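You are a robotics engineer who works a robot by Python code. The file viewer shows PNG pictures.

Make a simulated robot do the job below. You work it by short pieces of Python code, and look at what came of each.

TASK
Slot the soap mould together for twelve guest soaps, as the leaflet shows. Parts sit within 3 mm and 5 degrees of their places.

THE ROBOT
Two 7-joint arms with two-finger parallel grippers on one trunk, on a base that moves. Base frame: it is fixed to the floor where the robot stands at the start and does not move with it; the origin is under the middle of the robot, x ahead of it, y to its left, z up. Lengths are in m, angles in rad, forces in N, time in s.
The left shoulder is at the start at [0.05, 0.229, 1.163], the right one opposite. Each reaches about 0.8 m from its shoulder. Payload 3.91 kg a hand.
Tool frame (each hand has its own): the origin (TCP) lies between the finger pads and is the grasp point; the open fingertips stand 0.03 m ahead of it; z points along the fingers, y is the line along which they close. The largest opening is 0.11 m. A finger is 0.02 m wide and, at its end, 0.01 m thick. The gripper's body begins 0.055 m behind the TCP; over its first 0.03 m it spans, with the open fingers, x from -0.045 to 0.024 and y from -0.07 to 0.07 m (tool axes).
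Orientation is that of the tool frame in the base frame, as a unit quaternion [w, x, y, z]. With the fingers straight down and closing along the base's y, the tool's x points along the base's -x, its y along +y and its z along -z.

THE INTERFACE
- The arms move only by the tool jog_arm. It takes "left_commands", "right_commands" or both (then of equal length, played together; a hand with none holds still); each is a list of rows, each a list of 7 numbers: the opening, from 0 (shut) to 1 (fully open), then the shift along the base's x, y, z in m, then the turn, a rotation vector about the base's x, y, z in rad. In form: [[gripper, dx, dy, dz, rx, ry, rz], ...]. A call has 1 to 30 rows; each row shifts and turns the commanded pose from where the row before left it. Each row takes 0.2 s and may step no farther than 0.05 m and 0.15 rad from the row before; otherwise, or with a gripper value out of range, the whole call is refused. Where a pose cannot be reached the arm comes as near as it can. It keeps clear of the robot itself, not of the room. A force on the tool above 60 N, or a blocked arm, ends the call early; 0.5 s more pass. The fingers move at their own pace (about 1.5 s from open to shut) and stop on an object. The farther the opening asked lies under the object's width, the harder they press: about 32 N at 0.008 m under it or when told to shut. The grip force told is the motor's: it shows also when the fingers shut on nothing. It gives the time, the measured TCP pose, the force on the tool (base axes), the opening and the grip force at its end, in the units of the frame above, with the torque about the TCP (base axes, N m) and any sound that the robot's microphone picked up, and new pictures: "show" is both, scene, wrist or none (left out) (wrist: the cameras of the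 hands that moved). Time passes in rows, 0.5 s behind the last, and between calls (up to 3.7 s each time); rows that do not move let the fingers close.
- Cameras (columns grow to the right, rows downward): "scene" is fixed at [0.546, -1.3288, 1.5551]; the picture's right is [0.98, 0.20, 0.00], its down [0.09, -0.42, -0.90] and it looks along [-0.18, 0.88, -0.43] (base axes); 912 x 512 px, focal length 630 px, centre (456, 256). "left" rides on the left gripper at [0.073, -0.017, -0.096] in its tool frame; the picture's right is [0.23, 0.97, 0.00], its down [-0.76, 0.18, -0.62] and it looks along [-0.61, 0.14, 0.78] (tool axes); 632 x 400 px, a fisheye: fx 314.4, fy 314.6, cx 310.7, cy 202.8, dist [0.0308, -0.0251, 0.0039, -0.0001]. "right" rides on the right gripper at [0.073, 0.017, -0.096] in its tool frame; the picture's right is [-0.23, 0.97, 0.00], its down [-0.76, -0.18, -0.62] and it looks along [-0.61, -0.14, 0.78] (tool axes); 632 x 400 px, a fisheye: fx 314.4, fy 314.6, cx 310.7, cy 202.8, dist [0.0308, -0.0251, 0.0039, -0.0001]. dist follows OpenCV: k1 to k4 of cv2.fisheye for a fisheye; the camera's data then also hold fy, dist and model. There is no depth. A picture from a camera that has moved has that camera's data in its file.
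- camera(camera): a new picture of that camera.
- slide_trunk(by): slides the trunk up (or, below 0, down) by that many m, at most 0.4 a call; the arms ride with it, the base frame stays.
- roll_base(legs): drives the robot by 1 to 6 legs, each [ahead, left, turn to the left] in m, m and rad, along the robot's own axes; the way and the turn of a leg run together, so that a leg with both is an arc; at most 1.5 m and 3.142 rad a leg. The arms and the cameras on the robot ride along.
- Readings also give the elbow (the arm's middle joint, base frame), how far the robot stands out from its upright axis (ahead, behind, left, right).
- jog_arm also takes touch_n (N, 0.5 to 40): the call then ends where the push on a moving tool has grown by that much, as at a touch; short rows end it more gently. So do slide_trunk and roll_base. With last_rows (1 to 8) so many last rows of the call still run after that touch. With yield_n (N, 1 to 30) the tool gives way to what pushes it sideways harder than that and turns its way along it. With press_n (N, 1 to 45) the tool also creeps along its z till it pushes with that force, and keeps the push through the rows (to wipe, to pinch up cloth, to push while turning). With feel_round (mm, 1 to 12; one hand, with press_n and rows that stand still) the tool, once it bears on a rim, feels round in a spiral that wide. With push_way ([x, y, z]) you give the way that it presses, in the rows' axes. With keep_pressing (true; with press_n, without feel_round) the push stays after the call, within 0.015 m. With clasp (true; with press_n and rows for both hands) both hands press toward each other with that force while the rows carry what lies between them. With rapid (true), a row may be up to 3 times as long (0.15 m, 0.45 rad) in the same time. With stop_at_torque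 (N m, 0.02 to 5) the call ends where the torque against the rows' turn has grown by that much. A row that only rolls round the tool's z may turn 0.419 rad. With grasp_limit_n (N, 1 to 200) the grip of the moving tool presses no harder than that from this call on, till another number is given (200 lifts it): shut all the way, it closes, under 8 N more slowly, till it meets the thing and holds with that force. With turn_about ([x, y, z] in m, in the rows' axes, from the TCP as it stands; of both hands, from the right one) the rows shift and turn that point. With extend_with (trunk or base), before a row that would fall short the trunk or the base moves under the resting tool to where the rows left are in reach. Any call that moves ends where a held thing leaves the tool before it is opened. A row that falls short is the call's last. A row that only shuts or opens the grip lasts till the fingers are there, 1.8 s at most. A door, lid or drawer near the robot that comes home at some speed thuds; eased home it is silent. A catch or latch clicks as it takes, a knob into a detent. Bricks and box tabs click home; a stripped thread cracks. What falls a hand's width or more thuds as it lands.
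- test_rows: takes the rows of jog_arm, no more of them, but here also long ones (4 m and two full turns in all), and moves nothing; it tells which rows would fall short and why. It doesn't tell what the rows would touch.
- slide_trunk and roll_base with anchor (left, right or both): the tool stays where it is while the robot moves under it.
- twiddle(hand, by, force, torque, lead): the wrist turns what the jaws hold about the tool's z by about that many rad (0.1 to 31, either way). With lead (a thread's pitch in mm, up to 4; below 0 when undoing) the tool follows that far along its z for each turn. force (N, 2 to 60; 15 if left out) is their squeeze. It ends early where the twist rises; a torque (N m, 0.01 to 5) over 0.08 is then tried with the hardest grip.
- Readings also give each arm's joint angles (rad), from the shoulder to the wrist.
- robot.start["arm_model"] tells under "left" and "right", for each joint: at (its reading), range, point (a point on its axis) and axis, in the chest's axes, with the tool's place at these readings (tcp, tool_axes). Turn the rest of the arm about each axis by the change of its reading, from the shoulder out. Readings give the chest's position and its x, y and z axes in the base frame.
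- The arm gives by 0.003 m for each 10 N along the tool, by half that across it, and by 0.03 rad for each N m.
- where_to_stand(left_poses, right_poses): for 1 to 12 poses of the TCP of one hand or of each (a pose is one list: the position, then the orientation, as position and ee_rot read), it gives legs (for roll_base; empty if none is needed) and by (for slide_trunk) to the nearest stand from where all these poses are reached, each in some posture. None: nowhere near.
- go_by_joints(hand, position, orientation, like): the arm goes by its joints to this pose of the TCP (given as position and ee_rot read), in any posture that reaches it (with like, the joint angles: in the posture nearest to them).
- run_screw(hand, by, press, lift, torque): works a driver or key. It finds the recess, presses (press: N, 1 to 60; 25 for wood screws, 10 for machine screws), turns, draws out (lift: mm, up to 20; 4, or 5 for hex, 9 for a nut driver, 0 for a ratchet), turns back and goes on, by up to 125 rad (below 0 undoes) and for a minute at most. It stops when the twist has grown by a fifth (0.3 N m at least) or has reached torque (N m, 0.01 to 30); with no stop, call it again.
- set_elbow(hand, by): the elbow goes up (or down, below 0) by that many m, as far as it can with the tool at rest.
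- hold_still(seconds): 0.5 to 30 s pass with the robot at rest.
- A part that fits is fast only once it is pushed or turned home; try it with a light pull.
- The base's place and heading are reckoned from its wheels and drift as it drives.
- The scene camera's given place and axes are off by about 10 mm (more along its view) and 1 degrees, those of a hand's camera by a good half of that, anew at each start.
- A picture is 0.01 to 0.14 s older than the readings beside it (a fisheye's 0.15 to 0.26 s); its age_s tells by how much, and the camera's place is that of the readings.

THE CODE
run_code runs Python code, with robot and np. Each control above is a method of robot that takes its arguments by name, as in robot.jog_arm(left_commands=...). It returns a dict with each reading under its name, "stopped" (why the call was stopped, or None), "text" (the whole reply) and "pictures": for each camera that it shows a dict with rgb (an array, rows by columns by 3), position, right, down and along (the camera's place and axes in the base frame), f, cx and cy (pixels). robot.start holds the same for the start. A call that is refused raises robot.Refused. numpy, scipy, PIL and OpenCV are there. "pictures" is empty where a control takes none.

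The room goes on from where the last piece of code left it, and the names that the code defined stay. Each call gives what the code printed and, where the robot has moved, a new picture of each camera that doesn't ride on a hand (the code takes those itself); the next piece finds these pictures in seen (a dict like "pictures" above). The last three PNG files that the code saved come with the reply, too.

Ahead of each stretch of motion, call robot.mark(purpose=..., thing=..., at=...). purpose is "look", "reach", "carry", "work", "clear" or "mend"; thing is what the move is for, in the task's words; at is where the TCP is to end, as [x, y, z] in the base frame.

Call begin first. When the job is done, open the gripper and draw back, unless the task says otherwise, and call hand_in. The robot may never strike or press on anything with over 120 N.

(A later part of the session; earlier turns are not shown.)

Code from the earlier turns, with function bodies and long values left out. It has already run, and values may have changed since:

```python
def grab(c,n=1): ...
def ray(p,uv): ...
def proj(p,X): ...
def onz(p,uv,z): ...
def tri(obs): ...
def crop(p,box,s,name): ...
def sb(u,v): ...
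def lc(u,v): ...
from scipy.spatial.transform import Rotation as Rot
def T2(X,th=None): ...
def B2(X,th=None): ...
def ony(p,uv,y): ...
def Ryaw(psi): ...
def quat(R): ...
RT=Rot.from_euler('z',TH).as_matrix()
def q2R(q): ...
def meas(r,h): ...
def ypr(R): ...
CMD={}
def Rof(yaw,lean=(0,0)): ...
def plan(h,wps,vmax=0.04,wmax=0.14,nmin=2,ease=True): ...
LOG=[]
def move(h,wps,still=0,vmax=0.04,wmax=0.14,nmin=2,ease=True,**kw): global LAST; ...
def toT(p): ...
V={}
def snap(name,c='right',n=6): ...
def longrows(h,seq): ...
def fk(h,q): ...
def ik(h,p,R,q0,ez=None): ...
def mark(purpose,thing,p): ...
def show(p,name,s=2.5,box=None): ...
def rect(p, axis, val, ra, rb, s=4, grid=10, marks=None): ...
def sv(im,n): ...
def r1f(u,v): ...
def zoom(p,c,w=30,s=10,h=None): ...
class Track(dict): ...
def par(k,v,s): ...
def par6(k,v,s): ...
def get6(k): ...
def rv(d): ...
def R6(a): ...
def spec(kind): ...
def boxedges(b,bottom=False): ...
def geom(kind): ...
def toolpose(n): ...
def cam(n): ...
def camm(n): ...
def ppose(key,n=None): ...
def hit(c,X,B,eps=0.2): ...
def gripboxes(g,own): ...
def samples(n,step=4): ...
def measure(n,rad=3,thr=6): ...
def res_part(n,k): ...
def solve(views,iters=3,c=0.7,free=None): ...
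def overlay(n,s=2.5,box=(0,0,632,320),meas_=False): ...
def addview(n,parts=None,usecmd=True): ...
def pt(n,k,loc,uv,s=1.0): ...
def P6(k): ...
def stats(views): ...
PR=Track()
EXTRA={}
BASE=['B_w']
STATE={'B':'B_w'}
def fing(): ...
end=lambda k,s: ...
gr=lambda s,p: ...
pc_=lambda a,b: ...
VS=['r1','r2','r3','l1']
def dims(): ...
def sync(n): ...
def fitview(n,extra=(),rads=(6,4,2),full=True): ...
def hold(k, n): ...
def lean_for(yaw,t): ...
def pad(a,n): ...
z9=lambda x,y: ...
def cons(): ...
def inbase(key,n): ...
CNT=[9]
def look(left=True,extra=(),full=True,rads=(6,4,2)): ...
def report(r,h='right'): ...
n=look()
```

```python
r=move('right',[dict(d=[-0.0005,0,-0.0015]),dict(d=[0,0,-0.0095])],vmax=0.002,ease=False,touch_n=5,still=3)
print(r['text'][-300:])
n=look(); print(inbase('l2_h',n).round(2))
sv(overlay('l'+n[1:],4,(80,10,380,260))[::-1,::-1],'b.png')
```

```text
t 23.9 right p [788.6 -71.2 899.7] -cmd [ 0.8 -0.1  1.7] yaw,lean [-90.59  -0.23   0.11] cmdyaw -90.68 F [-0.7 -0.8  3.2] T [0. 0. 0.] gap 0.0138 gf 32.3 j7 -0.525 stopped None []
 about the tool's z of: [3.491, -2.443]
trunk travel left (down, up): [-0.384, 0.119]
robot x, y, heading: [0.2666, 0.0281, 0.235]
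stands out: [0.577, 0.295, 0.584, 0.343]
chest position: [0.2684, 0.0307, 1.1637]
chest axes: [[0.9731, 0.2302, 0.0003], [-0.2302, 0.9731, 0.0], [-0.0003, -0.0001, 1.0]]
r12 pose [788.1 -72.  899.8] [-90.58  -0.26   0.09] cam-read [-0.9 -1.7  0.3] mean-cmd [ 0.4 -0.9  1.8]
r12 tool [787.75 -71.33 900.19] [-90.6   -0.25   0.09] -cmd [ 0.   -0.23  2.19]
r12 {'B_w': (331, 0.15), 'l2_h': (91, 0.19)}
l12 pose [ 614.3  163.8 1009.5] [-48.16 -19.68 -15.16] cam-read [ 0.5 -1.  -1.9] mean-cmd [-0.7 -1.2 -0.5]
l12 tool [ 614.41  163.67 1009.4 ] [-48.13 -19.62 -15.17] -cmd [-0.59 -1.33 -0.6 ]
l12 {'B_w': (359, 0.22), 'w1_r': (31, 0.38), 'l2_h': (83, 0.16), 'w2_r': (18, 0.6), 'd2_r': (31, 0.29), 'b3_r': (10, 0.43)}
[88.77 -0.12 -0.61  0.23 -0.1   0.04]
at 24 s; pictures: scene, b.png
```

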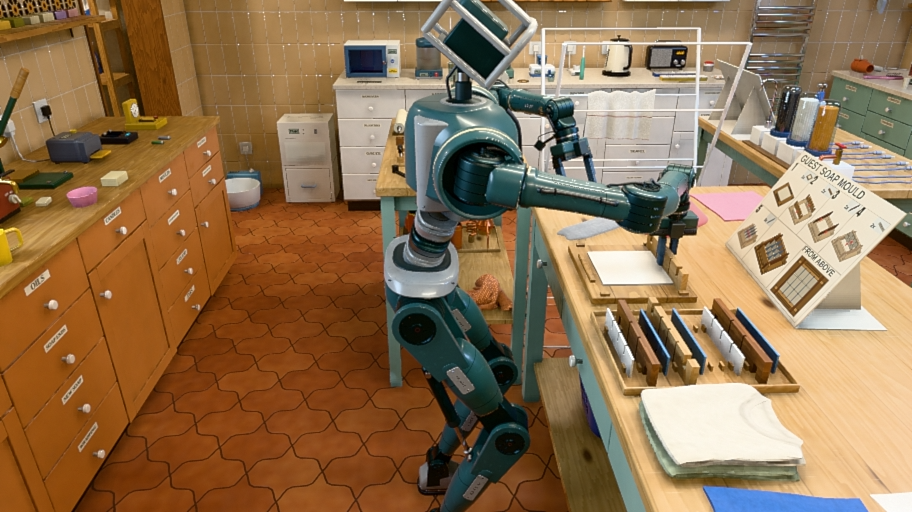

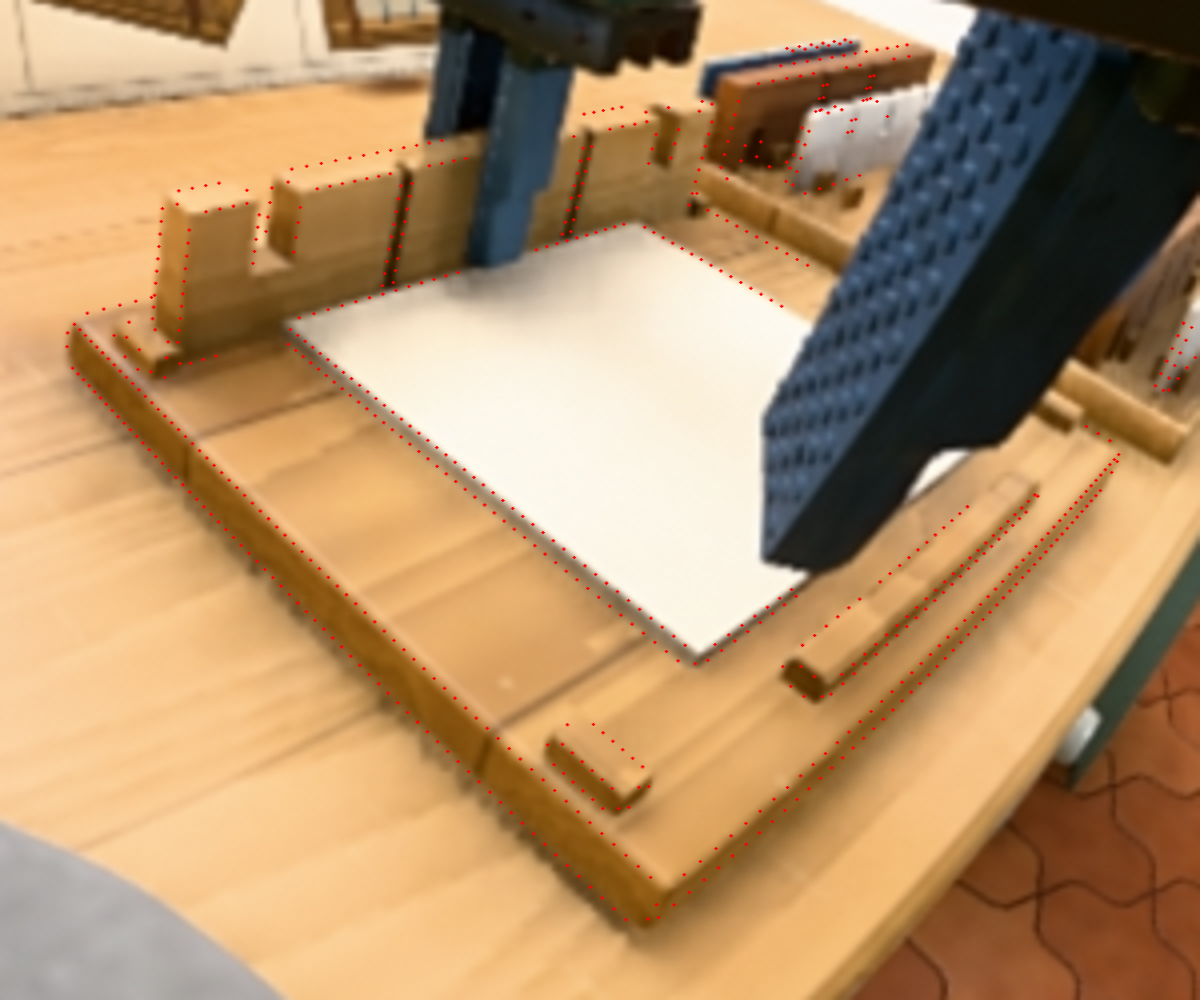

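```python
def placed(k,n,z=0):
    a=inbase(k+'_h',n); par6(k+'_m',[a[0],a[1],z,0,0,a[5]],[.5,.5,.3,.1,.5,.3]); STATE[k]=k+'_m'
placed('l2',n)
p=CMD['right']['p']
mark('clear','light side wall',p+[0,0,0.055])
r=move('right',[dict(gap=0.024)],nmin=1,ease=False)
a=get6('l1_r'); print(a)
tg=np.array([a[0],a[1],PR['zr']+43.5])/1000
mark('reach','second light side wall',tg)
w=[dict(d=[0,0,0.03]),dict(d=[0,-0.002,0.025]),dict(p=[0.73,-0.25,0.975],yaw=-185),dict(p=[tg[0],tg[1],0.938],yaw=-270+a[5]-0.08)]
rows,_=plan('right',w,vmax=0.025,wmax=0.145); print(len(rows),robot.test_rows(right_commands=rows)['text'])
r=move('right',w,vmax=0.025,wmax=0.145)
if not r['stopped'] and np.abs(meas(r,'right')[0]-CMD['right']['p']).max()<0.003:
    r=move('right',[dict(p=tg)],vmax=0.016,still=4)
n=look(False); P6('l1_r'); P6('Cright')
sv(overlay(n,2),'a.png')
```

```text
t 24.9 right p [788.7 -71.3 899.7] -cmd [ 0.9 -0.2  1.7] yaw,lean [-90.59  -0.23   0.11] cmdyaw -90.68 F [-0.1  0.1  0. ] T [ 0.02 -0.03  0.02] gap 0.0237 gf 0.1 j7 -0.525 stopped None []
[ 686.05151029 -396.09284359   -0.02761772   -0.02663956    0.24701176   -0.79259821]
26 every row is in reach
t 30.6 right p [ 686.1 -396.   938.5] -cmd [0.1 0.1 0.5] yaw,lean [-270.84   -0.16    0.02] cmdyaw -270.87 F [-0.7 -0.2  0.2] T [0.05 0.02 0.02] gap 0.0237 gf 0.1 j7 2.197 stopped None []
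t 32.4 right p [ 684.8 -394.1  884.3] -cmd [-1.2  2.  -0.7] yaw,lean [-270.59   -0.09   -0.07] cmdyaw -270.87 F [-0.  -0.2 -0.2] T [ 0.03  0.02 -0.01] gap 0.0237 gf 0.0 j7 2.197 stopped None []
r13 pose [ 686.  -394.1  883.7] [89.4  -0.11 -0.05] cam-read [ 2.3 -0.1 -1.1] mean-cmd [-0.1  2.  -1.3]
r13 tool [ 685.87 -394.08  882.83] [89.31 -0.06 -0.1 ] -cmd [-0.19  2.01 -2.15]
r13 {'w1_r': (134, 0.1), 'd1_r': (158, 0.15), 'b1_r': (92, 0.35), 'l1_r': (169, 0.22), 'b2_r': (111, 0.24), 'w2_r': (221, 0.22), 'd2_r': (114, 0.28), 'b3_r': (49, 0.13)}
l1_r [ 685.94 -396.11   -0.01   -0.04    0.49   -0.77] +- [0.29 0.28 0.04 0.04 0.16 0.07]
Cright [-2.09  0.79 -0.62  0.12  0.29 -0.05] +- [0.24 0.16 0.46 0.04 0.04 0.06]
at 32 s; pictures: scene, a.png
```

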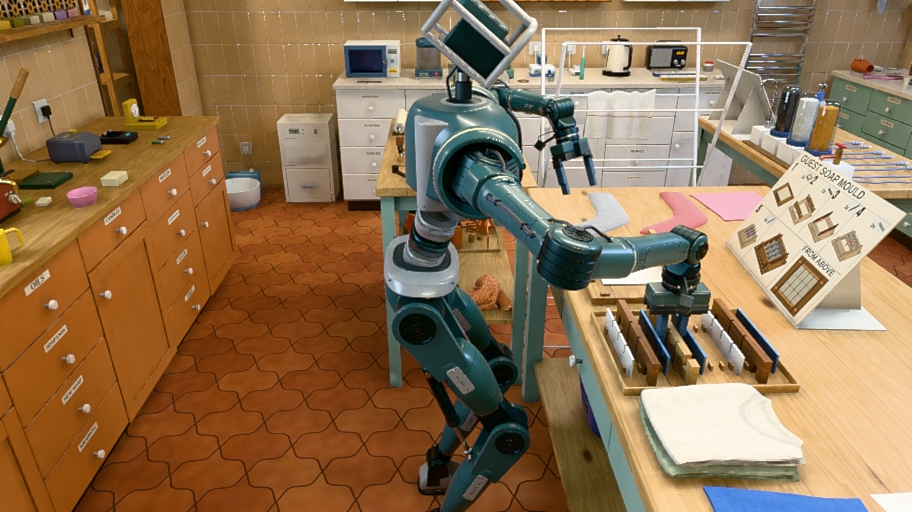

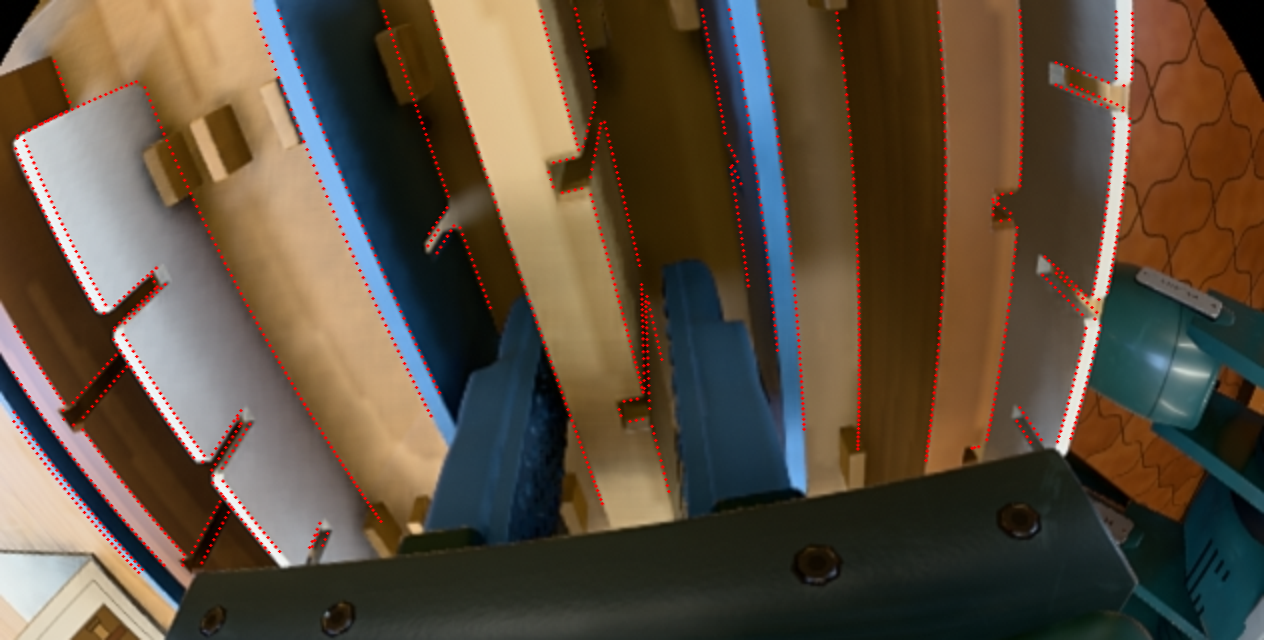

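```python
def target(k,x,y,z,toolyaw):
    b=get6(BASE[0]); P=b[:3]+R6(b)@np.array([x,y,z]); yaw=toolyaw+b[5]
    F=Ryaw(np.radians(yaw))@Ryaw(-np.pi/2).T
    return (P-F@get6(k+'_h')[:3])/1000,yaw
def grip_lift(k,n,thing,x,y,z,toolyaw):
    r=move('right',[dict(gap=0.0)],nmin=1,ease=False)
    hold(k,n)
    mark('carry',thing,target(k,x,y,z,toolyaw)[0])
    r=move('right',[dict(d=[0,0,0.015])],vmax=0.005,ease=False,touch_n=12)
    return not r['stopped'] and r['right_finger_gap']>0.002
ok=grip_lift('l1',n,'second light side wall',-88.55,0,0,-90)
if ok:
    tg,yaw=target('l1',-88.55,0,10.5,-90); p=CMD['right']['p']
    w=[dict(d=[0,0,0.025]),dict(p=[p[0],p[1]+0.003,0.95]),dict(p=[0.65,-0.24,0.98],yaw=-180),dict(p=tg+[0,-0.004,0.035],yaw=yaw)]
    rows,_=plan('right',w,vmax=0.024,wmax=0.145); print(len(rows),robot.test_rows(right_commands=rows)['text'])
    r=move('right',w,vmax=0.024,wmax=0.145)
    if not r['stopped']:
        r=move('right',[dict(p=tg)],vmax=0.01,still=4)
        n=look(extra=['l1_h']); print(inbase('l1_h',n).round(2)); P6('l1_h'); P6('l2_m'); P6('B_w')
        sv(overlay(n,2),'a.png'); sv(overlay('l'+n[1:],4,(80,10,380,260))[::-1,::-1],'b.png')
```

```text
t 33.2 right p [ 684.9 -394.1  884.4] -cmd [-1.1  2.  -0.6] yaw,lean [-270.59   -0.09   -0.07] cmdyaw -270.87 F [ 0.3 -0.2  0.3] T [-0.03 -0.   -0.03] gap 0.0136 gf 31.7 j7 2.197 stopped None []
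held l1 [ -0.03   1.98 -41.16] [-0.01 -0.59 -0.08]
t 34.5 right p [ 685.1 -395.9  899.7] -cmd [-0.9  0.2 -0.3] yaw,lean [-270.59   -0.09   -0.07] cmdyaw -270.87 F [ 0.1  0.2 -1.2] T [ 0.03 -0.03 -0.01] gap 0.0136 gf 32.0 j7 2.196 stopped None []
26 every row is in reach
t 40.1 right p [608.9 -76.4 945.1] -cmd [-1.5  0.4 -0. ] yaw,lean [-90.59   0.18   0.14] cmdyaw -90.72 F [ 0.2  0.1 -1.5] T [ 0.03  0.02 -0.02] gap 0.0136 gf 31.7 j7 0.051 stopped None []
t 42.0 right p [609.4 -72.7 910.9] -cmd [-1.   0.1  0.8] yaw,lean [-90.68   0.02   0.16] cmdyaw -90.72 F [ 0.1  0.2 -1.2] T [ 0.01 -0.01  0.01] gap 0.0136 gf 32.2 j7 0.052 stopped None []
r14 pose [609.1 -72.9 910.3] [-90.75   0.03   0.14] cam-read [-0.5 -0.5 -1.1] mean-cmd [-1.2 -0.1  0.2]
r14 tool [609.44 -72.17 910.22] [-90.63  -0.01   0.14] -cmd [-0.94  0.63  0.07]
r14 {'B_w': (126, 0.08), 'l1_h': (125, 0.15), 'l2_m': (65, 0.22)}
l14 pose [ 614.6  163.8 1009.5] [-48.16 -19.68 -15.15] cam-read [ 0.5 -1.  -1.9] mean-cmd [-0.4 -1.2 -0.5]
l14 tool [ 614.69  163.8  1009.39] [-48.14 -19.65 -15.19] -cmd [-0.31 -1.2  -0.61]
l14 {'B_w': (330, 0.22), 'w1_r': (8, 0.87), 'l1_h': (40, 0.3), 'l2_m': (113, 0.15), 'w2_r': (6, 0.4), 'd2_r': (5, 0.81), 'b3_r': (2, 1.24)}
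[-89.68   0.36  10.22   0.18   0.06 179.96]
l1_h [ -0.05   2.01 -41.45   0.05  -0.08 179.91] +- [0.11 0.23 0.37 0.2  0.11 0.07]
l2_m [88.61 -0.25 -0.11 -0.    0.15 -0.06] +- [0.37 0.28 0.24 0.09 0.38 0.19]
B_w [698.84 -72.03 858.54  -0.07   0.03  -0.7 ] +- [0.21 0.27 0.42 0.04 0.04 0.06]
at 42 s; pictures: scene, a.png, b.png
```

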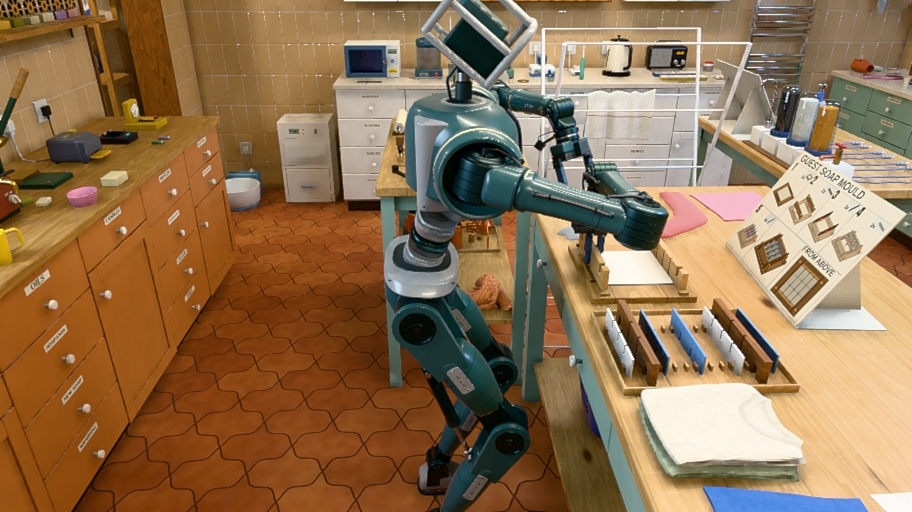

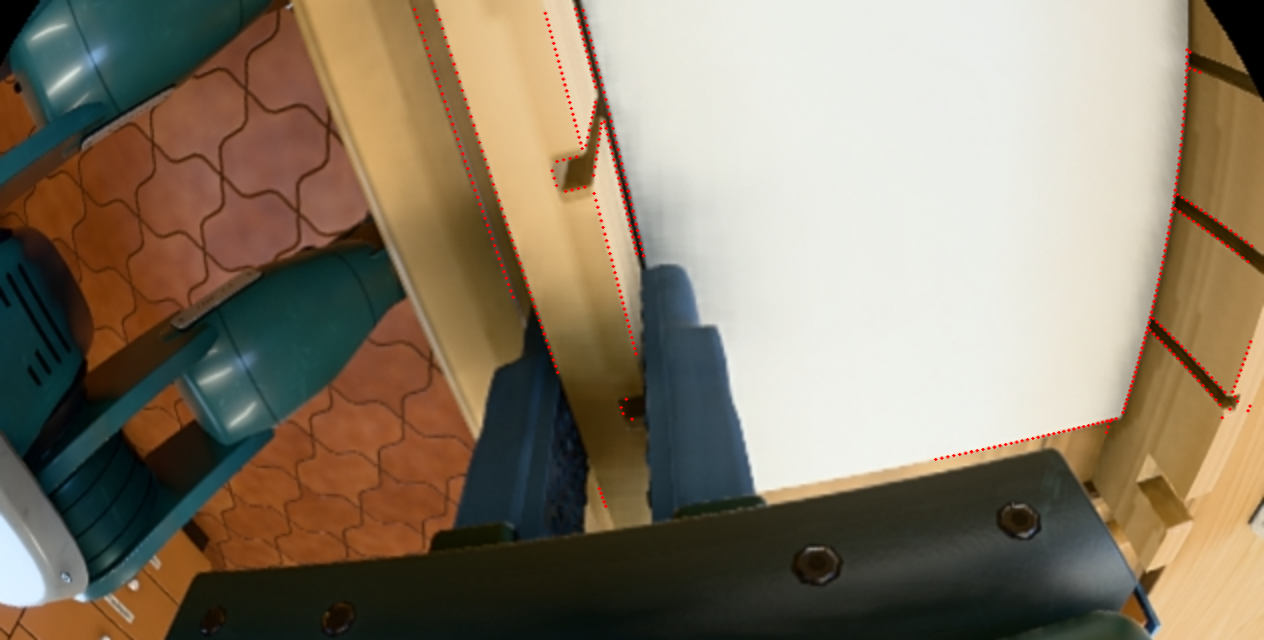

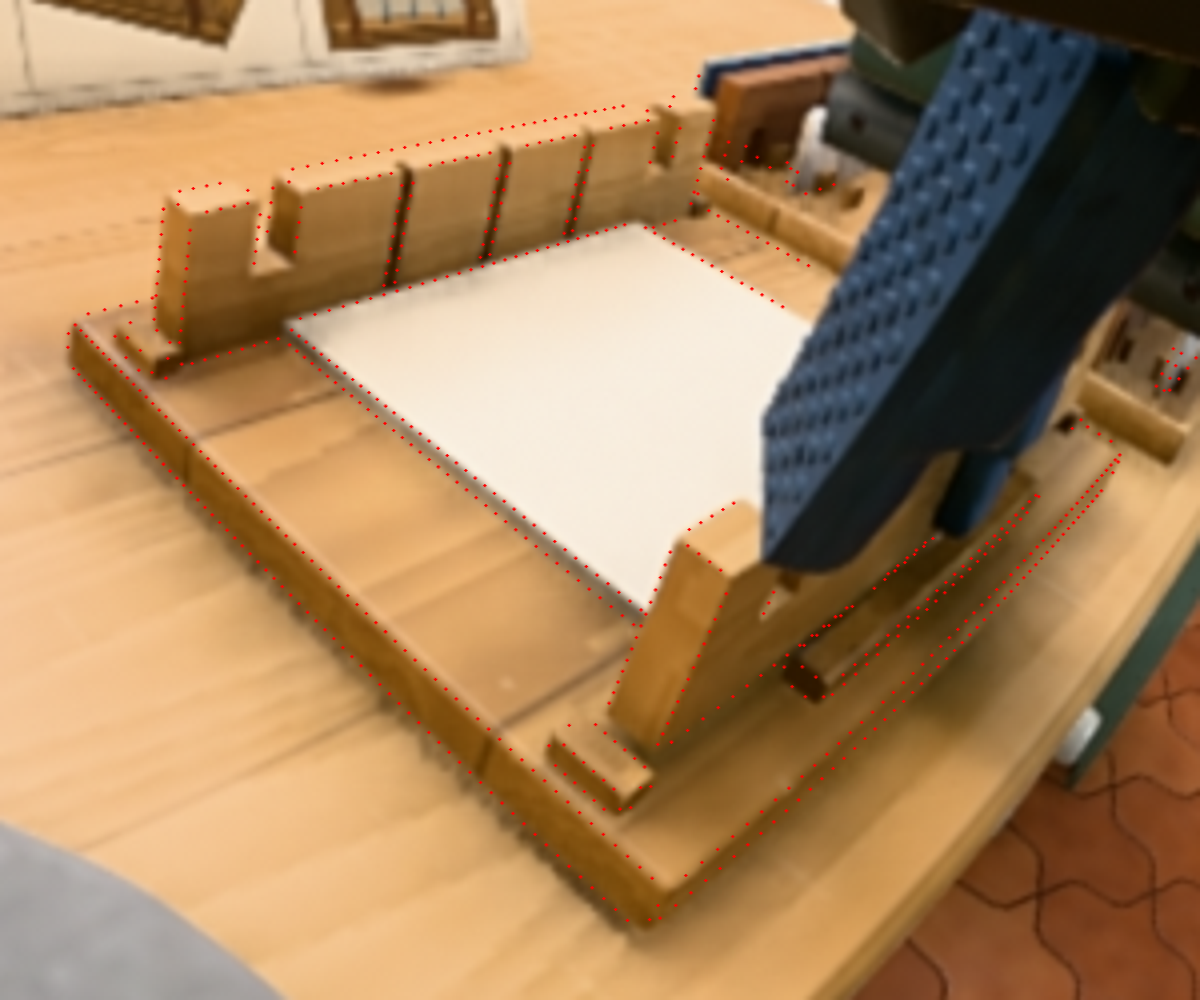

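```python
r=move('right',[dict(d=[0.0005,-0.0002,-0.002])],nmin=1,ease=False,still=4,touch_n=4)
n=look(); print(inbase('l1_h',n).round(2))
```

```text
t 43.2 right p [610.6 -71.4 909.1] -cmd [-0.3  1.6  1. ] yaw,lean [-90.68   0.02   0.16] cmdyaw -90.72 F [ 0.  -0.2 -1.2] T [ 0.02 -0.    0.04] gap 0.0136 gf 32.0 j7 0.049 stopped None []
r15 pose [610.2 -72.1 908.1] [-90.72  -0.02   0.13] cam-read [-0.8 -1.3 -1.9] mean-cmd [-0.7  1.   0. ]
r15 tool [610.67 -72.58 908.29] [-90.75  -0.08   0.08] -cmd [-0.2   0.42  0.14]
r15 {'B_w': (120, 0.08), 'l1_h': (127, 0.22), 'l2_m': (63, 0.13)}
l15 pose [ 614.6  163.8 1009.5] [-48.16 -19.68 -15.15] cam-read [ 0.5 -1.  -1.9] mean-cmd [-0.4 -1.2 -0.5]
l15 tool [ 614.8   163.79 1009.32] [-48.16 -19.66 -15.19] -cmd [-0.2  -1.21 -0.68]
l15 {'B_w': (331, 0.2), 'w1_r': (7, 1.07), 'l1_h': (40, 0.33), 'l2_m': (110, 0.15), 'w2_r': (3, 0.23), 'd2_r': (4, 0.6), 'b3_r': (2, 1.19)}
[-88.34   0.1    8.34   0.24   0.01 179.89]
at 43 s; pictures: scene
```

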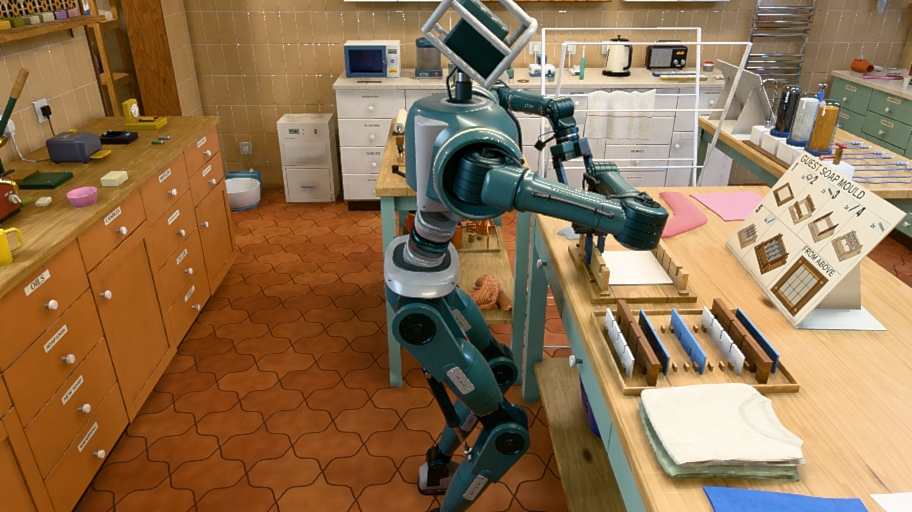

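```python
r=move('right',[dict(d=[-0.0003,0,-0.0015],dyaw=0.06),dict(d=[0,0,-0.009])],vmax=0.002,ease=False,touch_n=6,still=3)
n=look(); print(inbase('l1_h',n).round(2))
sv(overlay('l'+n[1:],4,(80,10,380,260))[::-1,::-1],'b.png')
```

```text
t 45.2 right p [610.3 -73.7 899.1] -cmd [-0.3 -0.7  1.5] yaw,lean [-90.68   0.09   0.07] cmdyaw -90.66 F [-0.1 -0.1  0.9] T [-0.03 -0.    0.  ] gap 0.0136 gf 32.8 j7 0.045 stopped None []
r16 pose [610.7 -73.2 899.1] [-90.74   0.08   0.11] cam-read [ 0.9  1.  -0. ] mean-cmd [ 0.1 -0.2  1.4]
r16 tool [610.14 -72.63 899.26] [-90.65   0.07   0.1 ] -cmd [-0.44  0.37  1.62]
r16 {'B_w': (124, 0.14), 'l1_h': (98, 0.16), 'l2_m': (44, 0.12)}
l16 pose [ 614.5  163.8 1009.5] [-48.16 -19.68 -15.16] cam-read [ 0.5 -1.  -1.9] mean-cmd [-0.5 -1.2 -0.5]
l16 tool [ 614.6   163.79 1009.49] [-48.14 -19.64 -15.18] -cmd [-0.4  -1.21 -0.51]
l16 {'B_w': (331, 0.2), 'w1_r': (2, 1.11), 'l1_h': (36, 0.16), 'l2_m': (109, 0.15), 'b3_r': (2, 1.21)}
[-88.78   0.24  -0.79   0.34  -0.01 179.9 ]
at 45 s; pictures: scene, b.png
```

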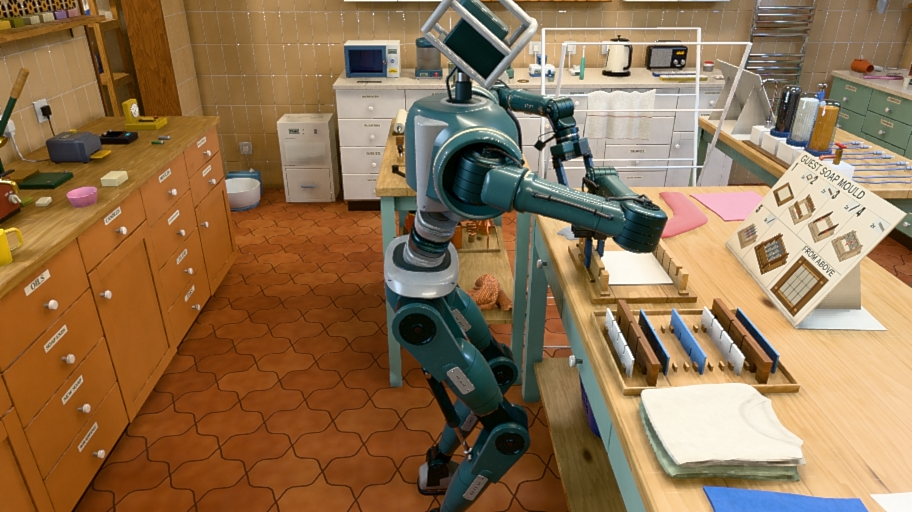

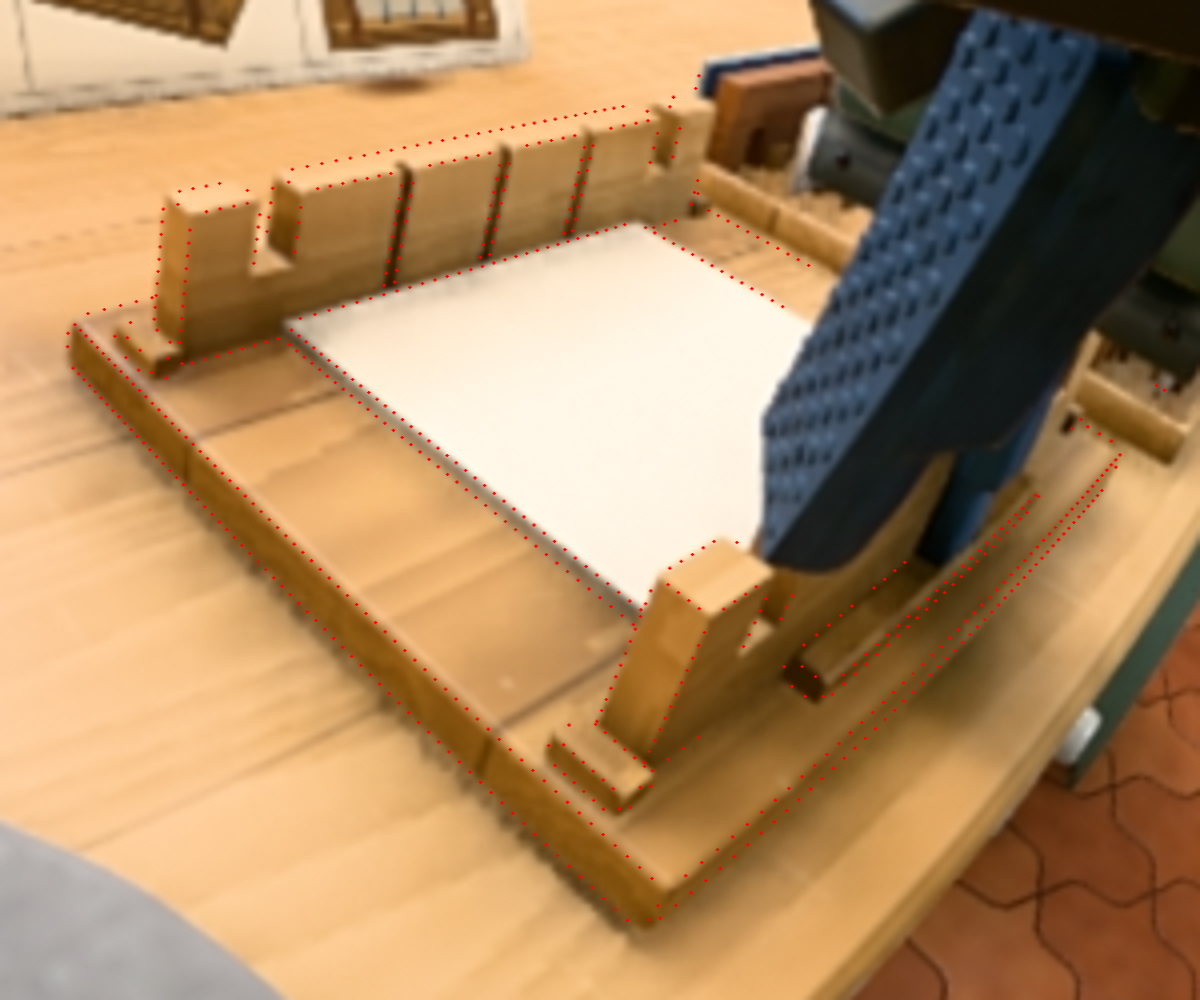

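```python
def release_and_reach(kold,n,oldthing,k,thing,gap_rel,gap,zg,zplaced=0,yaw=-90):
    placed(kold,n,zplaced); p=CMD['right']['p'].copy(); y0=CMD['right']['yaw']
    mark('clear',oldthing,[p[0],p[1],0.955])
    r=move('right',[dict(gap=gap_rel)],nmin=1,ease=False)
    a=get6(STATE[k]); tg=np.array([a[0],a[1],PR['zr']+zg])/1000; y1=yaw+a[5]
    mark('reach',thing,tg)
    mid=(p+tg)/2; mid[2]=0.972
    w=[dict(p=[p[0],p[1],0.935]),dict(p=[p[0],p[1]-0.002,0.955]),dict(p=mid,yaw=(y0+y1)/2,gap=gap),dict(p=[tg[0],tg[1]+0.004,0.95],yaw=y1),dict(p=[tg[0],tg[1],0.932])]
    r=move('right',w,vmax=0.026,wmax=0.145)
    if not r['stopped'] and np.abs(meas(r,'right')[0]-CMD['right']['p']).max()<0.0035:
        r=move('right',[dict(p=tg)],vmax=0.012,still=4)
    n=look(False); P6(STATE[k]); return n
n=release_and_reach('l1',n,'second light side wall','d1','dark end wall',0.024,0.024,43.5)
sv(overlay(n,2),'a.png')
```

```text
t 45.8 right p [610.6 -73.6 898.9] -cmd [ 0.  -0.6  1.3] yaw,lean [-90.68   0.09   0.07] cmdyaw -90.66 F [0.7 0.2 1.6] T [-0.04  0.01  0.01] gap 0.0233 gf 0.1 j7 0.045 stopped None []
t 49.6 right p [ 616.9 -396.1  931.6] -cmd [-1.6 -1.1 -0.4] yaw,lean [-90.68   0.09   0.07] cmdyaw -90.71 F [-0.2 -0.6 -0.1] T [-0.01  0.02  0.02] gap 0.0238 gf 0.1 j7 -0.878 stopped None []
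t 51.7 right p [ 616.4 -395.3  883.9] -cmd [-2.1 -0.2 -1.7] yaw,lean [-90.68   0.09   0.07] cmdyaw -90.71 F [-0.  -0.4 -0.2] T [-0.    0.03 -0.01] gap 0.0238 gf 0.0 j7 -0.869 stopped None []
r17 pose [ 617.1 -396.2  884.4] [-90.72   0.08   0.06] cam-read [ 1.3 -1.8  0.9] mean-cmd [-1.4 -1.2 -1.2]
r17 tool [ 617.9  -395.62  883.72] [-90.74   0.08   0.15] -cmd [-0.6  -0.52 -1.87]
r17 {'w1_r': (131, 0.08), 'd1_r': (134, 0.3), 'b1_r': (93, 0.21), 'b2_r': (175, 0.13), 'w2_r': (84, 0.52)}
d1_r [ 618.25 -395.31   -0.02    0.02   -0.06   -0.7 ] +- [0.26 0.26 0.04 0.04 0.14 0.06]
at 52 s; pictures: scene, a.png
```

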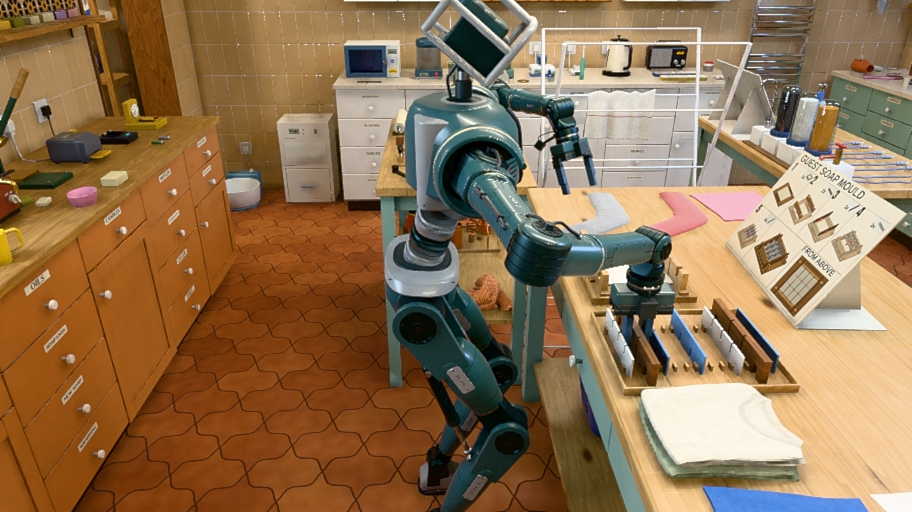

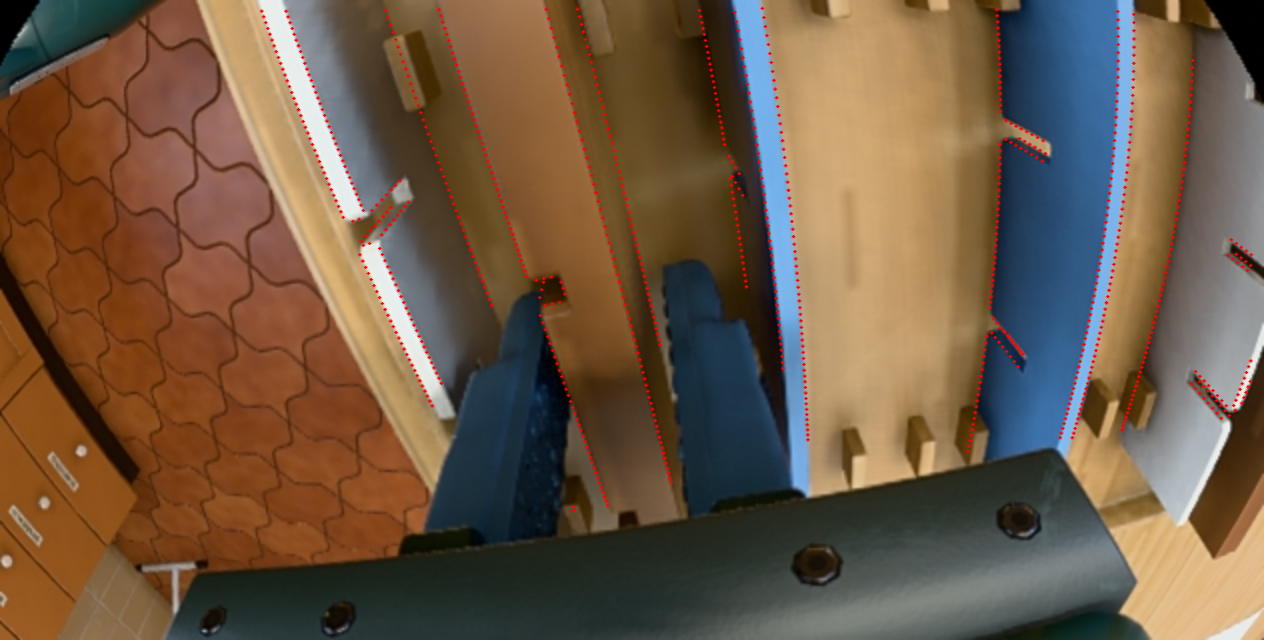

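```python
def carry(k,n,thing,x,y,zh,toolyaw,zend=0):
    if not grip_lift(k,n,thing,x,y,zend,toolyaw): return None
    tg,yaw=target(k,x,y,zh,toolyaw); p=CMD['right']['p'].copy(); y0=CMD['right']['yaw']
    mid=(p+tg)/2; mid[2]=tg[2]+0.032
    w=[dict(d=[0,0,0.025]),dict(p=[p[0],p[1]+0.002,0.955]),dict(p=mid,yaw=(y0+yaw)/2),dict(p=tg+[0,-0.002,0.018],yaw=yaw),dict(p=tg+[0,0,0.006])]
    r=move('right',w,vmax=0.024,wmax=0.14)
    if r['stopped']: return None
    r=move('right',[dict(p=tg)],vmax=0.002,ease=False,still=4,touch_n=4)
    n=look(extra=[k+'_h']); print('in base',inbase(k+'_h',n).round(2)); P6(k+'_h'); P6(BASE[0])
    for s in STATE.values():
        if s.endswith('_m'): P6(s)
    sv(overlay(n,2),'a.png'); sv(overlay('l'+n[1:],4,(80,10,380,260))[::-1,::-1],'b.png'); return n
n=carry('d1',n,'dark end wall',0,-93.1,54,-180)
```

```text
t 52.3 right p [ 616.5 -395.4  884.1] -cmd [-2.  -0.3 -1.5] yaw,lean [-90.68   0.09   0.07] cmdyaw -90.71 F [ 0.1 -0.1  0. ] T [ 0.   -0.03 -0.03] gap 0.0136 gf 32.4 j7 -0.869 stopped None []
held d1 [  0.46   0.26 -41.53] [-0.06 -0.21  0.04]
t 53.5 right p [ 617.1 -395.4  901. ] -cmd [-1.4 -0.3  0.4] yaw,lean [-90.68   0.02   0.16] cmdyaw -90.71 F [-0.3  0.7 -0.2] T [-0.   -0.02 -0.02] gap 0.0135 gf 31.8 j7 -0.871 stopped None []
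t 57.1 right p [ 697.2 -163.5  959.6] -cmd [-0.2  1.5 -0.6] yaw,lean [-180.76    0.21   -0.14] cmdyaw -180.72 F [ 0.6  1.  -0.4] T [-0.02  0.   -0.02] gap 0.0135 gf 32.4 j7 1.223 stopped None []
t 58.9 right p [ 698.  -164.7  954. ] -cmd [ 0.6  0.3 -0.2] yaw,lean [-180.64    0.23   -0.03] cmdyaw -180.72 F [ 0.  -0.1 -0.9] T [ 0.02 -0.01 -0.03] gap 0.0135 gf 32.4 j7 1.218 stopped None []
r18 pose [ 697.5 -165.   953.7] [179.4    0.16  -0.05] cam-read [-1.1 -0.6 -0.7] mean-cmd [ 0.1 -0.1 -0.5]
r18 tool [ 697.41 -166.    953.89] [179.47   0.2   -0.01] -cmd [-0.02 -1.04 -0.29]
r18 {'B_w': (246, 0.43), 'w1_r': (107, 0.27), 'd1_h': (89, 0.29), 'b1_r': (94, 0.26), 'l1_m': (57, 0.39), 'b2_r': (71, 0.17), 'l2_m': (181, 0.51)}
l18 pose [ 614.6  163.8 1009.5] [-48.16 -19.68 -15.15] cam-read [ 0.5 -1.  -1.9] mean-cmd [-0.4 -1.2 -0.5]
l18 tool [ 614.71  163.72 1009.47] [-48.14 -19.64 -15.16] -cmd [-0.29 -1.28 -0.53]
l18 {'B_w': (336, 0.22), 'w1_r': (29, 0.46), 'd1_h': (34, 0.4), 'l1_m': (35, 0.16), 'l2_m': (112, 0.2), 'w2_r': (3, 0.25), 'd2_r': (4, 0.94)}
in base [ -0.86 -93.88  52.62   0.13   0.06 -89.7 ]
d1_h [ -0.07  -0.2  -42.41  -0.11  -0.1    0.08] +- [0.12 0.25 0.36 0.26 0.12 0.08]
B_w [699.01 -71.62 858.77  -0.06   0.03  -0.75] +- [0.17 0.22 0.35 0.04 0.04 0.05]
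l1_m [-88.96  -0.21  -0.04   0.02   0.04 179.92] +- [0.37 0.27 0.24 0.09 0.39 0.19]
l2_m [88.66 -0.54 -0.27  0.06  0.07  0.13] +- [0.23 0.14 0.18 0.07 0.26 0.09]
at 59 s; pictures: scene, a.png, b.png
```

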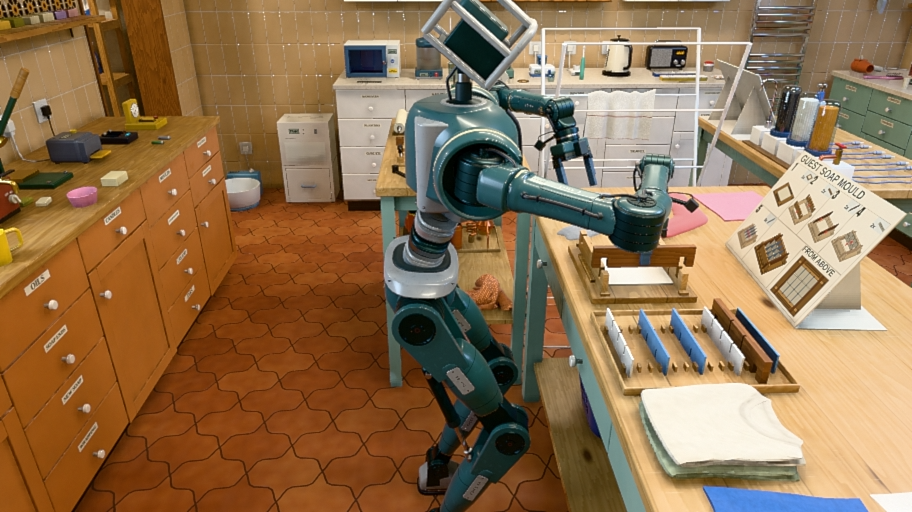

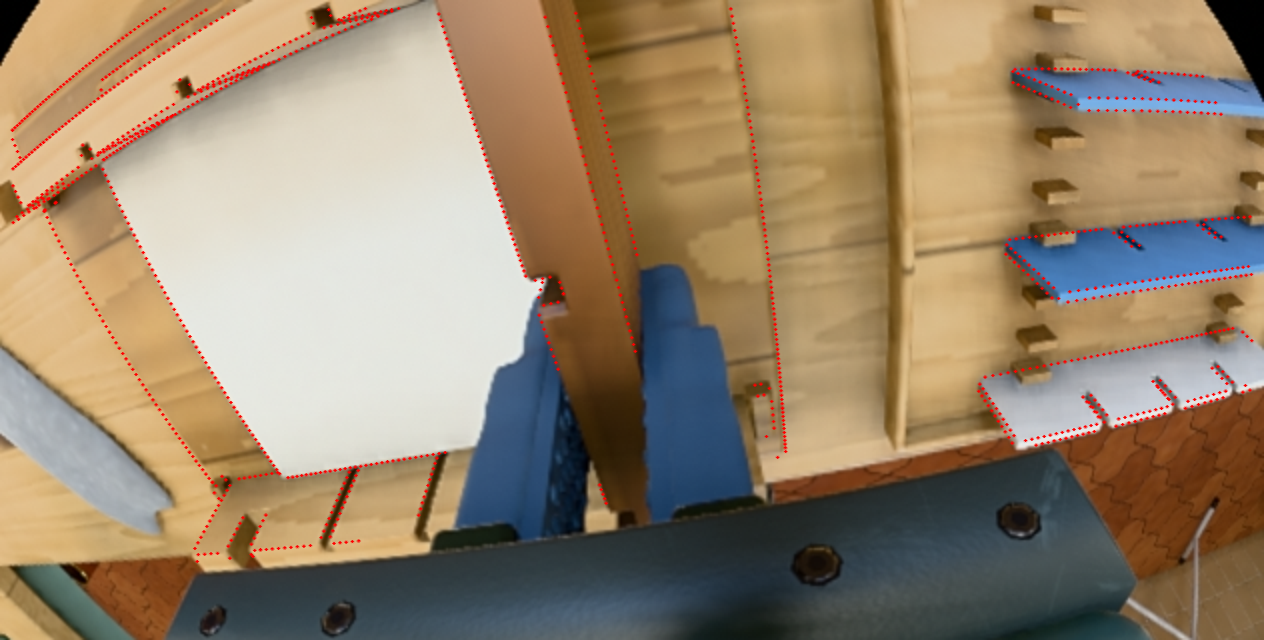

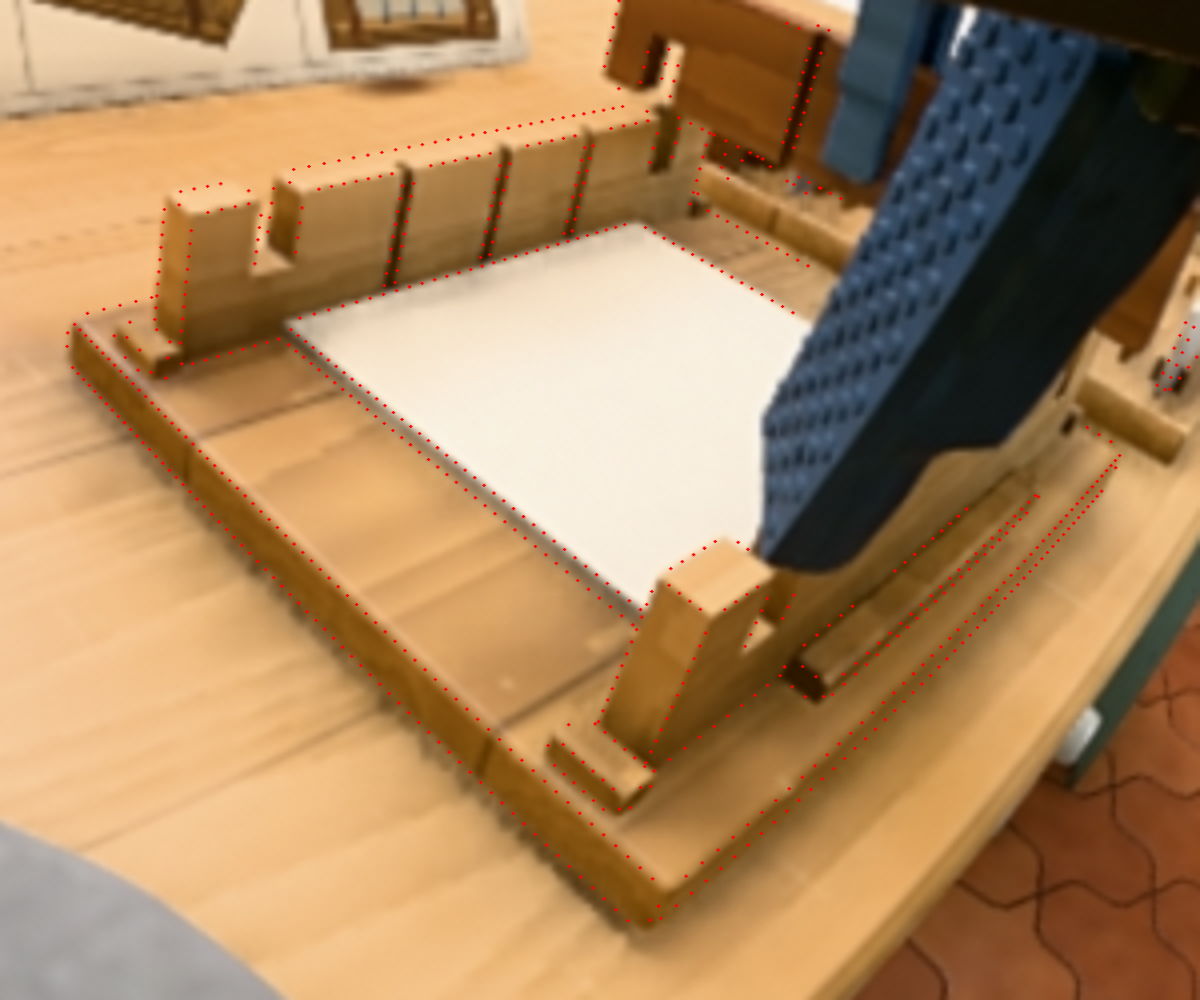

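```python
def refine(n,k=None,it=2):
    for i in range(it):
        for m in VS[-4:]: measure(m,2)
        solve(VS,2)
    stats([n]); p,R=toolpose(n); print('tool-cmd',(p-V[n]['cmd']['p']*1000).round(2),ypr(R).round(2),V[n]['cmd']['yaw'])
    if k: print('in base',inbase(k+'_h',n).round(2)); P6(k+'_h')
    P6(BASE[0])
    for s in STATE.values():
        if '_m' in s: P6(s)
refine(n,'d1')
V[n]['skip']=[k for k in V[n]['parts'] if '_r' in k]
for m in VS:
    if m[0]=='l' and int(m[1:])>9: V[m]['skip']=[k for k in V[m]['parts'] if '_r' in k]; measure(m,2)
refine(n,'d1'); dims(); P6('Cright')
```

```text
r18 {'B_w': (253, 0.28), 'w1_r': (110, 0.25), 'd1_h': (89, 0.27), 'b1_r': (93, 0.22), 'l1_m': (57, 0.24), 'b2_r': (71, 0.18), 'l2_m': (164, 0.3)}
tool-cmd [-0.31 -0.59 -0.3 ] [179.49   0.16  -0.03] -180.72305402099443
in base [ -0.91 -93.81  52.64   0.11   0.05 -89.69]
d1_h [ -0.07  -0.22 -42.42  -0.11  -0.11   0.08] +- [0.12 0.25 0.36 0.26 0.12 0.08]
B_w [699.01 -71.62 858.74  -0.06   0.03  -0.74] +- [0.17 0.22 0.35 0.04 0.04 0.05]
l1_m [-88.94  -0.23  -0.04   0.02   0.06 179.93] +- [0.37 0.27 0.23 0.09 0.39 0.19]
l2_m [88.64 -0.56 -0.28  0.08  0.11  0.17] +- [0.24 0.14 0.18 0.07 0.27 0.09]
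r18 {'B_w': (253, 0.21), 'd1_h': (89, 0.27), 'l1_m': (57, 0.2), 'l2_m': (165, 0.27)}
tool-cmd [-0.41 -0.42  0.29] [179.42  -0.     0.01] -180.72305402099443
in base [ -1.02 -93.7   53.27  -0.07   0.08 -89.75]
d1_h [ -0.07  -0.24 -42.41  -0.12  -0.11   0.07] +- [0.12 0.25 0.36 0.26 0.12 0.08]
B_w [698.98 -71.67 858.73  -0.04   0.05  -0.76] +- [0.17 0.22 0.36 0.04 0.04 0.05]
l1_m [-88.88  -0.19  -0.03   0.02   0.07 179.94] +- [0.37 0.27 0.23 0.09 0.39 0.19]
l2_m [88.64 -0.53 -0.27  0.08  0.12  0.14] +- [0.24 0.14 0.18 0.07 0.27 0.09]
{'Ll': 248.37, 'Ld': 228.22, 'tw': 13.97, 'Hw': 49.49, 'nl': 93.27, 'nd': 88.58, 'wn': 14.78, 'pl': 44.14, 'pd': 27.86, 'wg': 4.72, 'dg': 5.02, 'Lw': 181.69, 'Lb': 172.35, 'ts': 4.05, 'Hs': 43.52, 'ws': 4.68, 'zr': 842.61, 'pu': 163.13, 'pv': 172.73, 'ph': 5.42, 'bu': 237.41, 'bv': 279.36, 'bh': 15.69, 'r0': 96.01, 'r1': 108.28, 'rl': 137.7, 'rh': 6.9, 'su0': 78.41, 'su1': 99.39, 'sv0': 124.61, 'sv1': 134.77, 'fx0': 9.65, 'fx1': -9.48, 'fz': 30.64, 'fg': 0.64}
Cright [-1.77  0.93 -1.3   0.13  0.29 -0.1 ] +- [0.19 0.12 0.35 0.03 0.04 0.05]
at 59 s; pictures: none, as the robot has not moved
```

```python
def look(left=True,extra=(),full=True,rads=(6,4,2)):
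    CNT[0]+=1; n=f'r{CNT[0]}'; snap(n,n=4); addview(n)
    if left: V[n]['skip']=[k for k in V[n]['parts'] if '_r' in k]
    fitview(n,extra,full=full and not left,rads=rads)
    if left:
        m=f'l{CNT[0]}'; snap(m,'left',4); addview(m); V[m]['rview']=n; V[m]['skip']=V[n]['skip']; fitview(m,full=full,rads=(3,2))
    return n
r=move('right',[dict(d=[0.0008,0.0001,-0.0015],dyaw=-0.3),dict(d=[0,0,-0.0235])],vmax=0.002,ease=False,touch_n=4,still=3)
n=look(); refine(n,'d1',1)
sv(overlay(n,2),'a.png'); sv(overlay('l'+n[1:],4,(80,10,380,260))[::-1,::-1],'b.png')
```

```text
t 62.3 right p [ 697.5 -165.7  929.8] -cmd [-0.7 -0.8  0.6] yaw,lean [-181.1     0.11   -0.01] cmdyaw -181.02 F [-0.2 -0.2 -1.4] T [-0.03  0.01 -0.01] gap 0.0135 gf 32.1 j7 1.22 stopped None []
r19 pose [ 696.8 -165.5  929.5] [178.93   0.08  -0.04] cam-read [-1.3  0.4 -0.7] mean-cmd [-1.4 -0.6  0.3]
r19 tool [ 697.75 -164.81  929.84] [178.83  -0.09  -0.11] -cmd [-0.48  0.04  0.65]
r19 {'B_w': (263, 0.21), 'd1_h': (100, 0.23), 'l1_m': (20, 0.16), 'l2_m': (160, 0.25)}
l19 pose [ 614.6  163.8 1009.5] [-48.16 -19.68 -15.15] cam-read [ 0.5 -1.  -1.9] mean-cmd [-0.4 -1.2 -0.5]
l19 tool [ 614.72  163.66 1009.43] [-48.16 -19.63 -15.17] -cmd [-0.28 -1.34 -0.57]
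l19 {'B_w': (339, 0.22), 'd1_h': (55, 0.26), 'l1_m': (37, 0.19), 'l2_m': (105, 0.23)}
r19 {'B_w': (263, 0.19), 'd1_h': (100, 0.19), 'l1_m': (20, 0.16), 'l2_m': (158, 0.23)}
tool-cmd [-0.61 -0.08  0.6 ] [178.84  -0.05  -0.09] -181.02305402099444
in base [ -0.36 -93.23  28.55  -0.18   0.03 -90.31]
d1_h [ -0.09  -0.35 -42.48  -0.17  -0.15   0.09] +- [0.11 0.21 0.33 0.22 0.12 0.07]
B_w [698.91 -71.66 858.71  -0.02   0.05  -0.76] +- [0.17 0.2  0.35 0.04 0.04 0.05]
l1_m [-88.92  -0.22  -0.04   0.02   0.1  179.96] +- [0.35 0.25 0.23 0.09 0.35 0.18]
l2_m [88.71 -0.61 -0.34  0.1   0.06  0.2 ] +- [0.22 0.13 0.18 0.06 0.24 0.07]
at 62 s; pictures: scene, a.png, b.png
```

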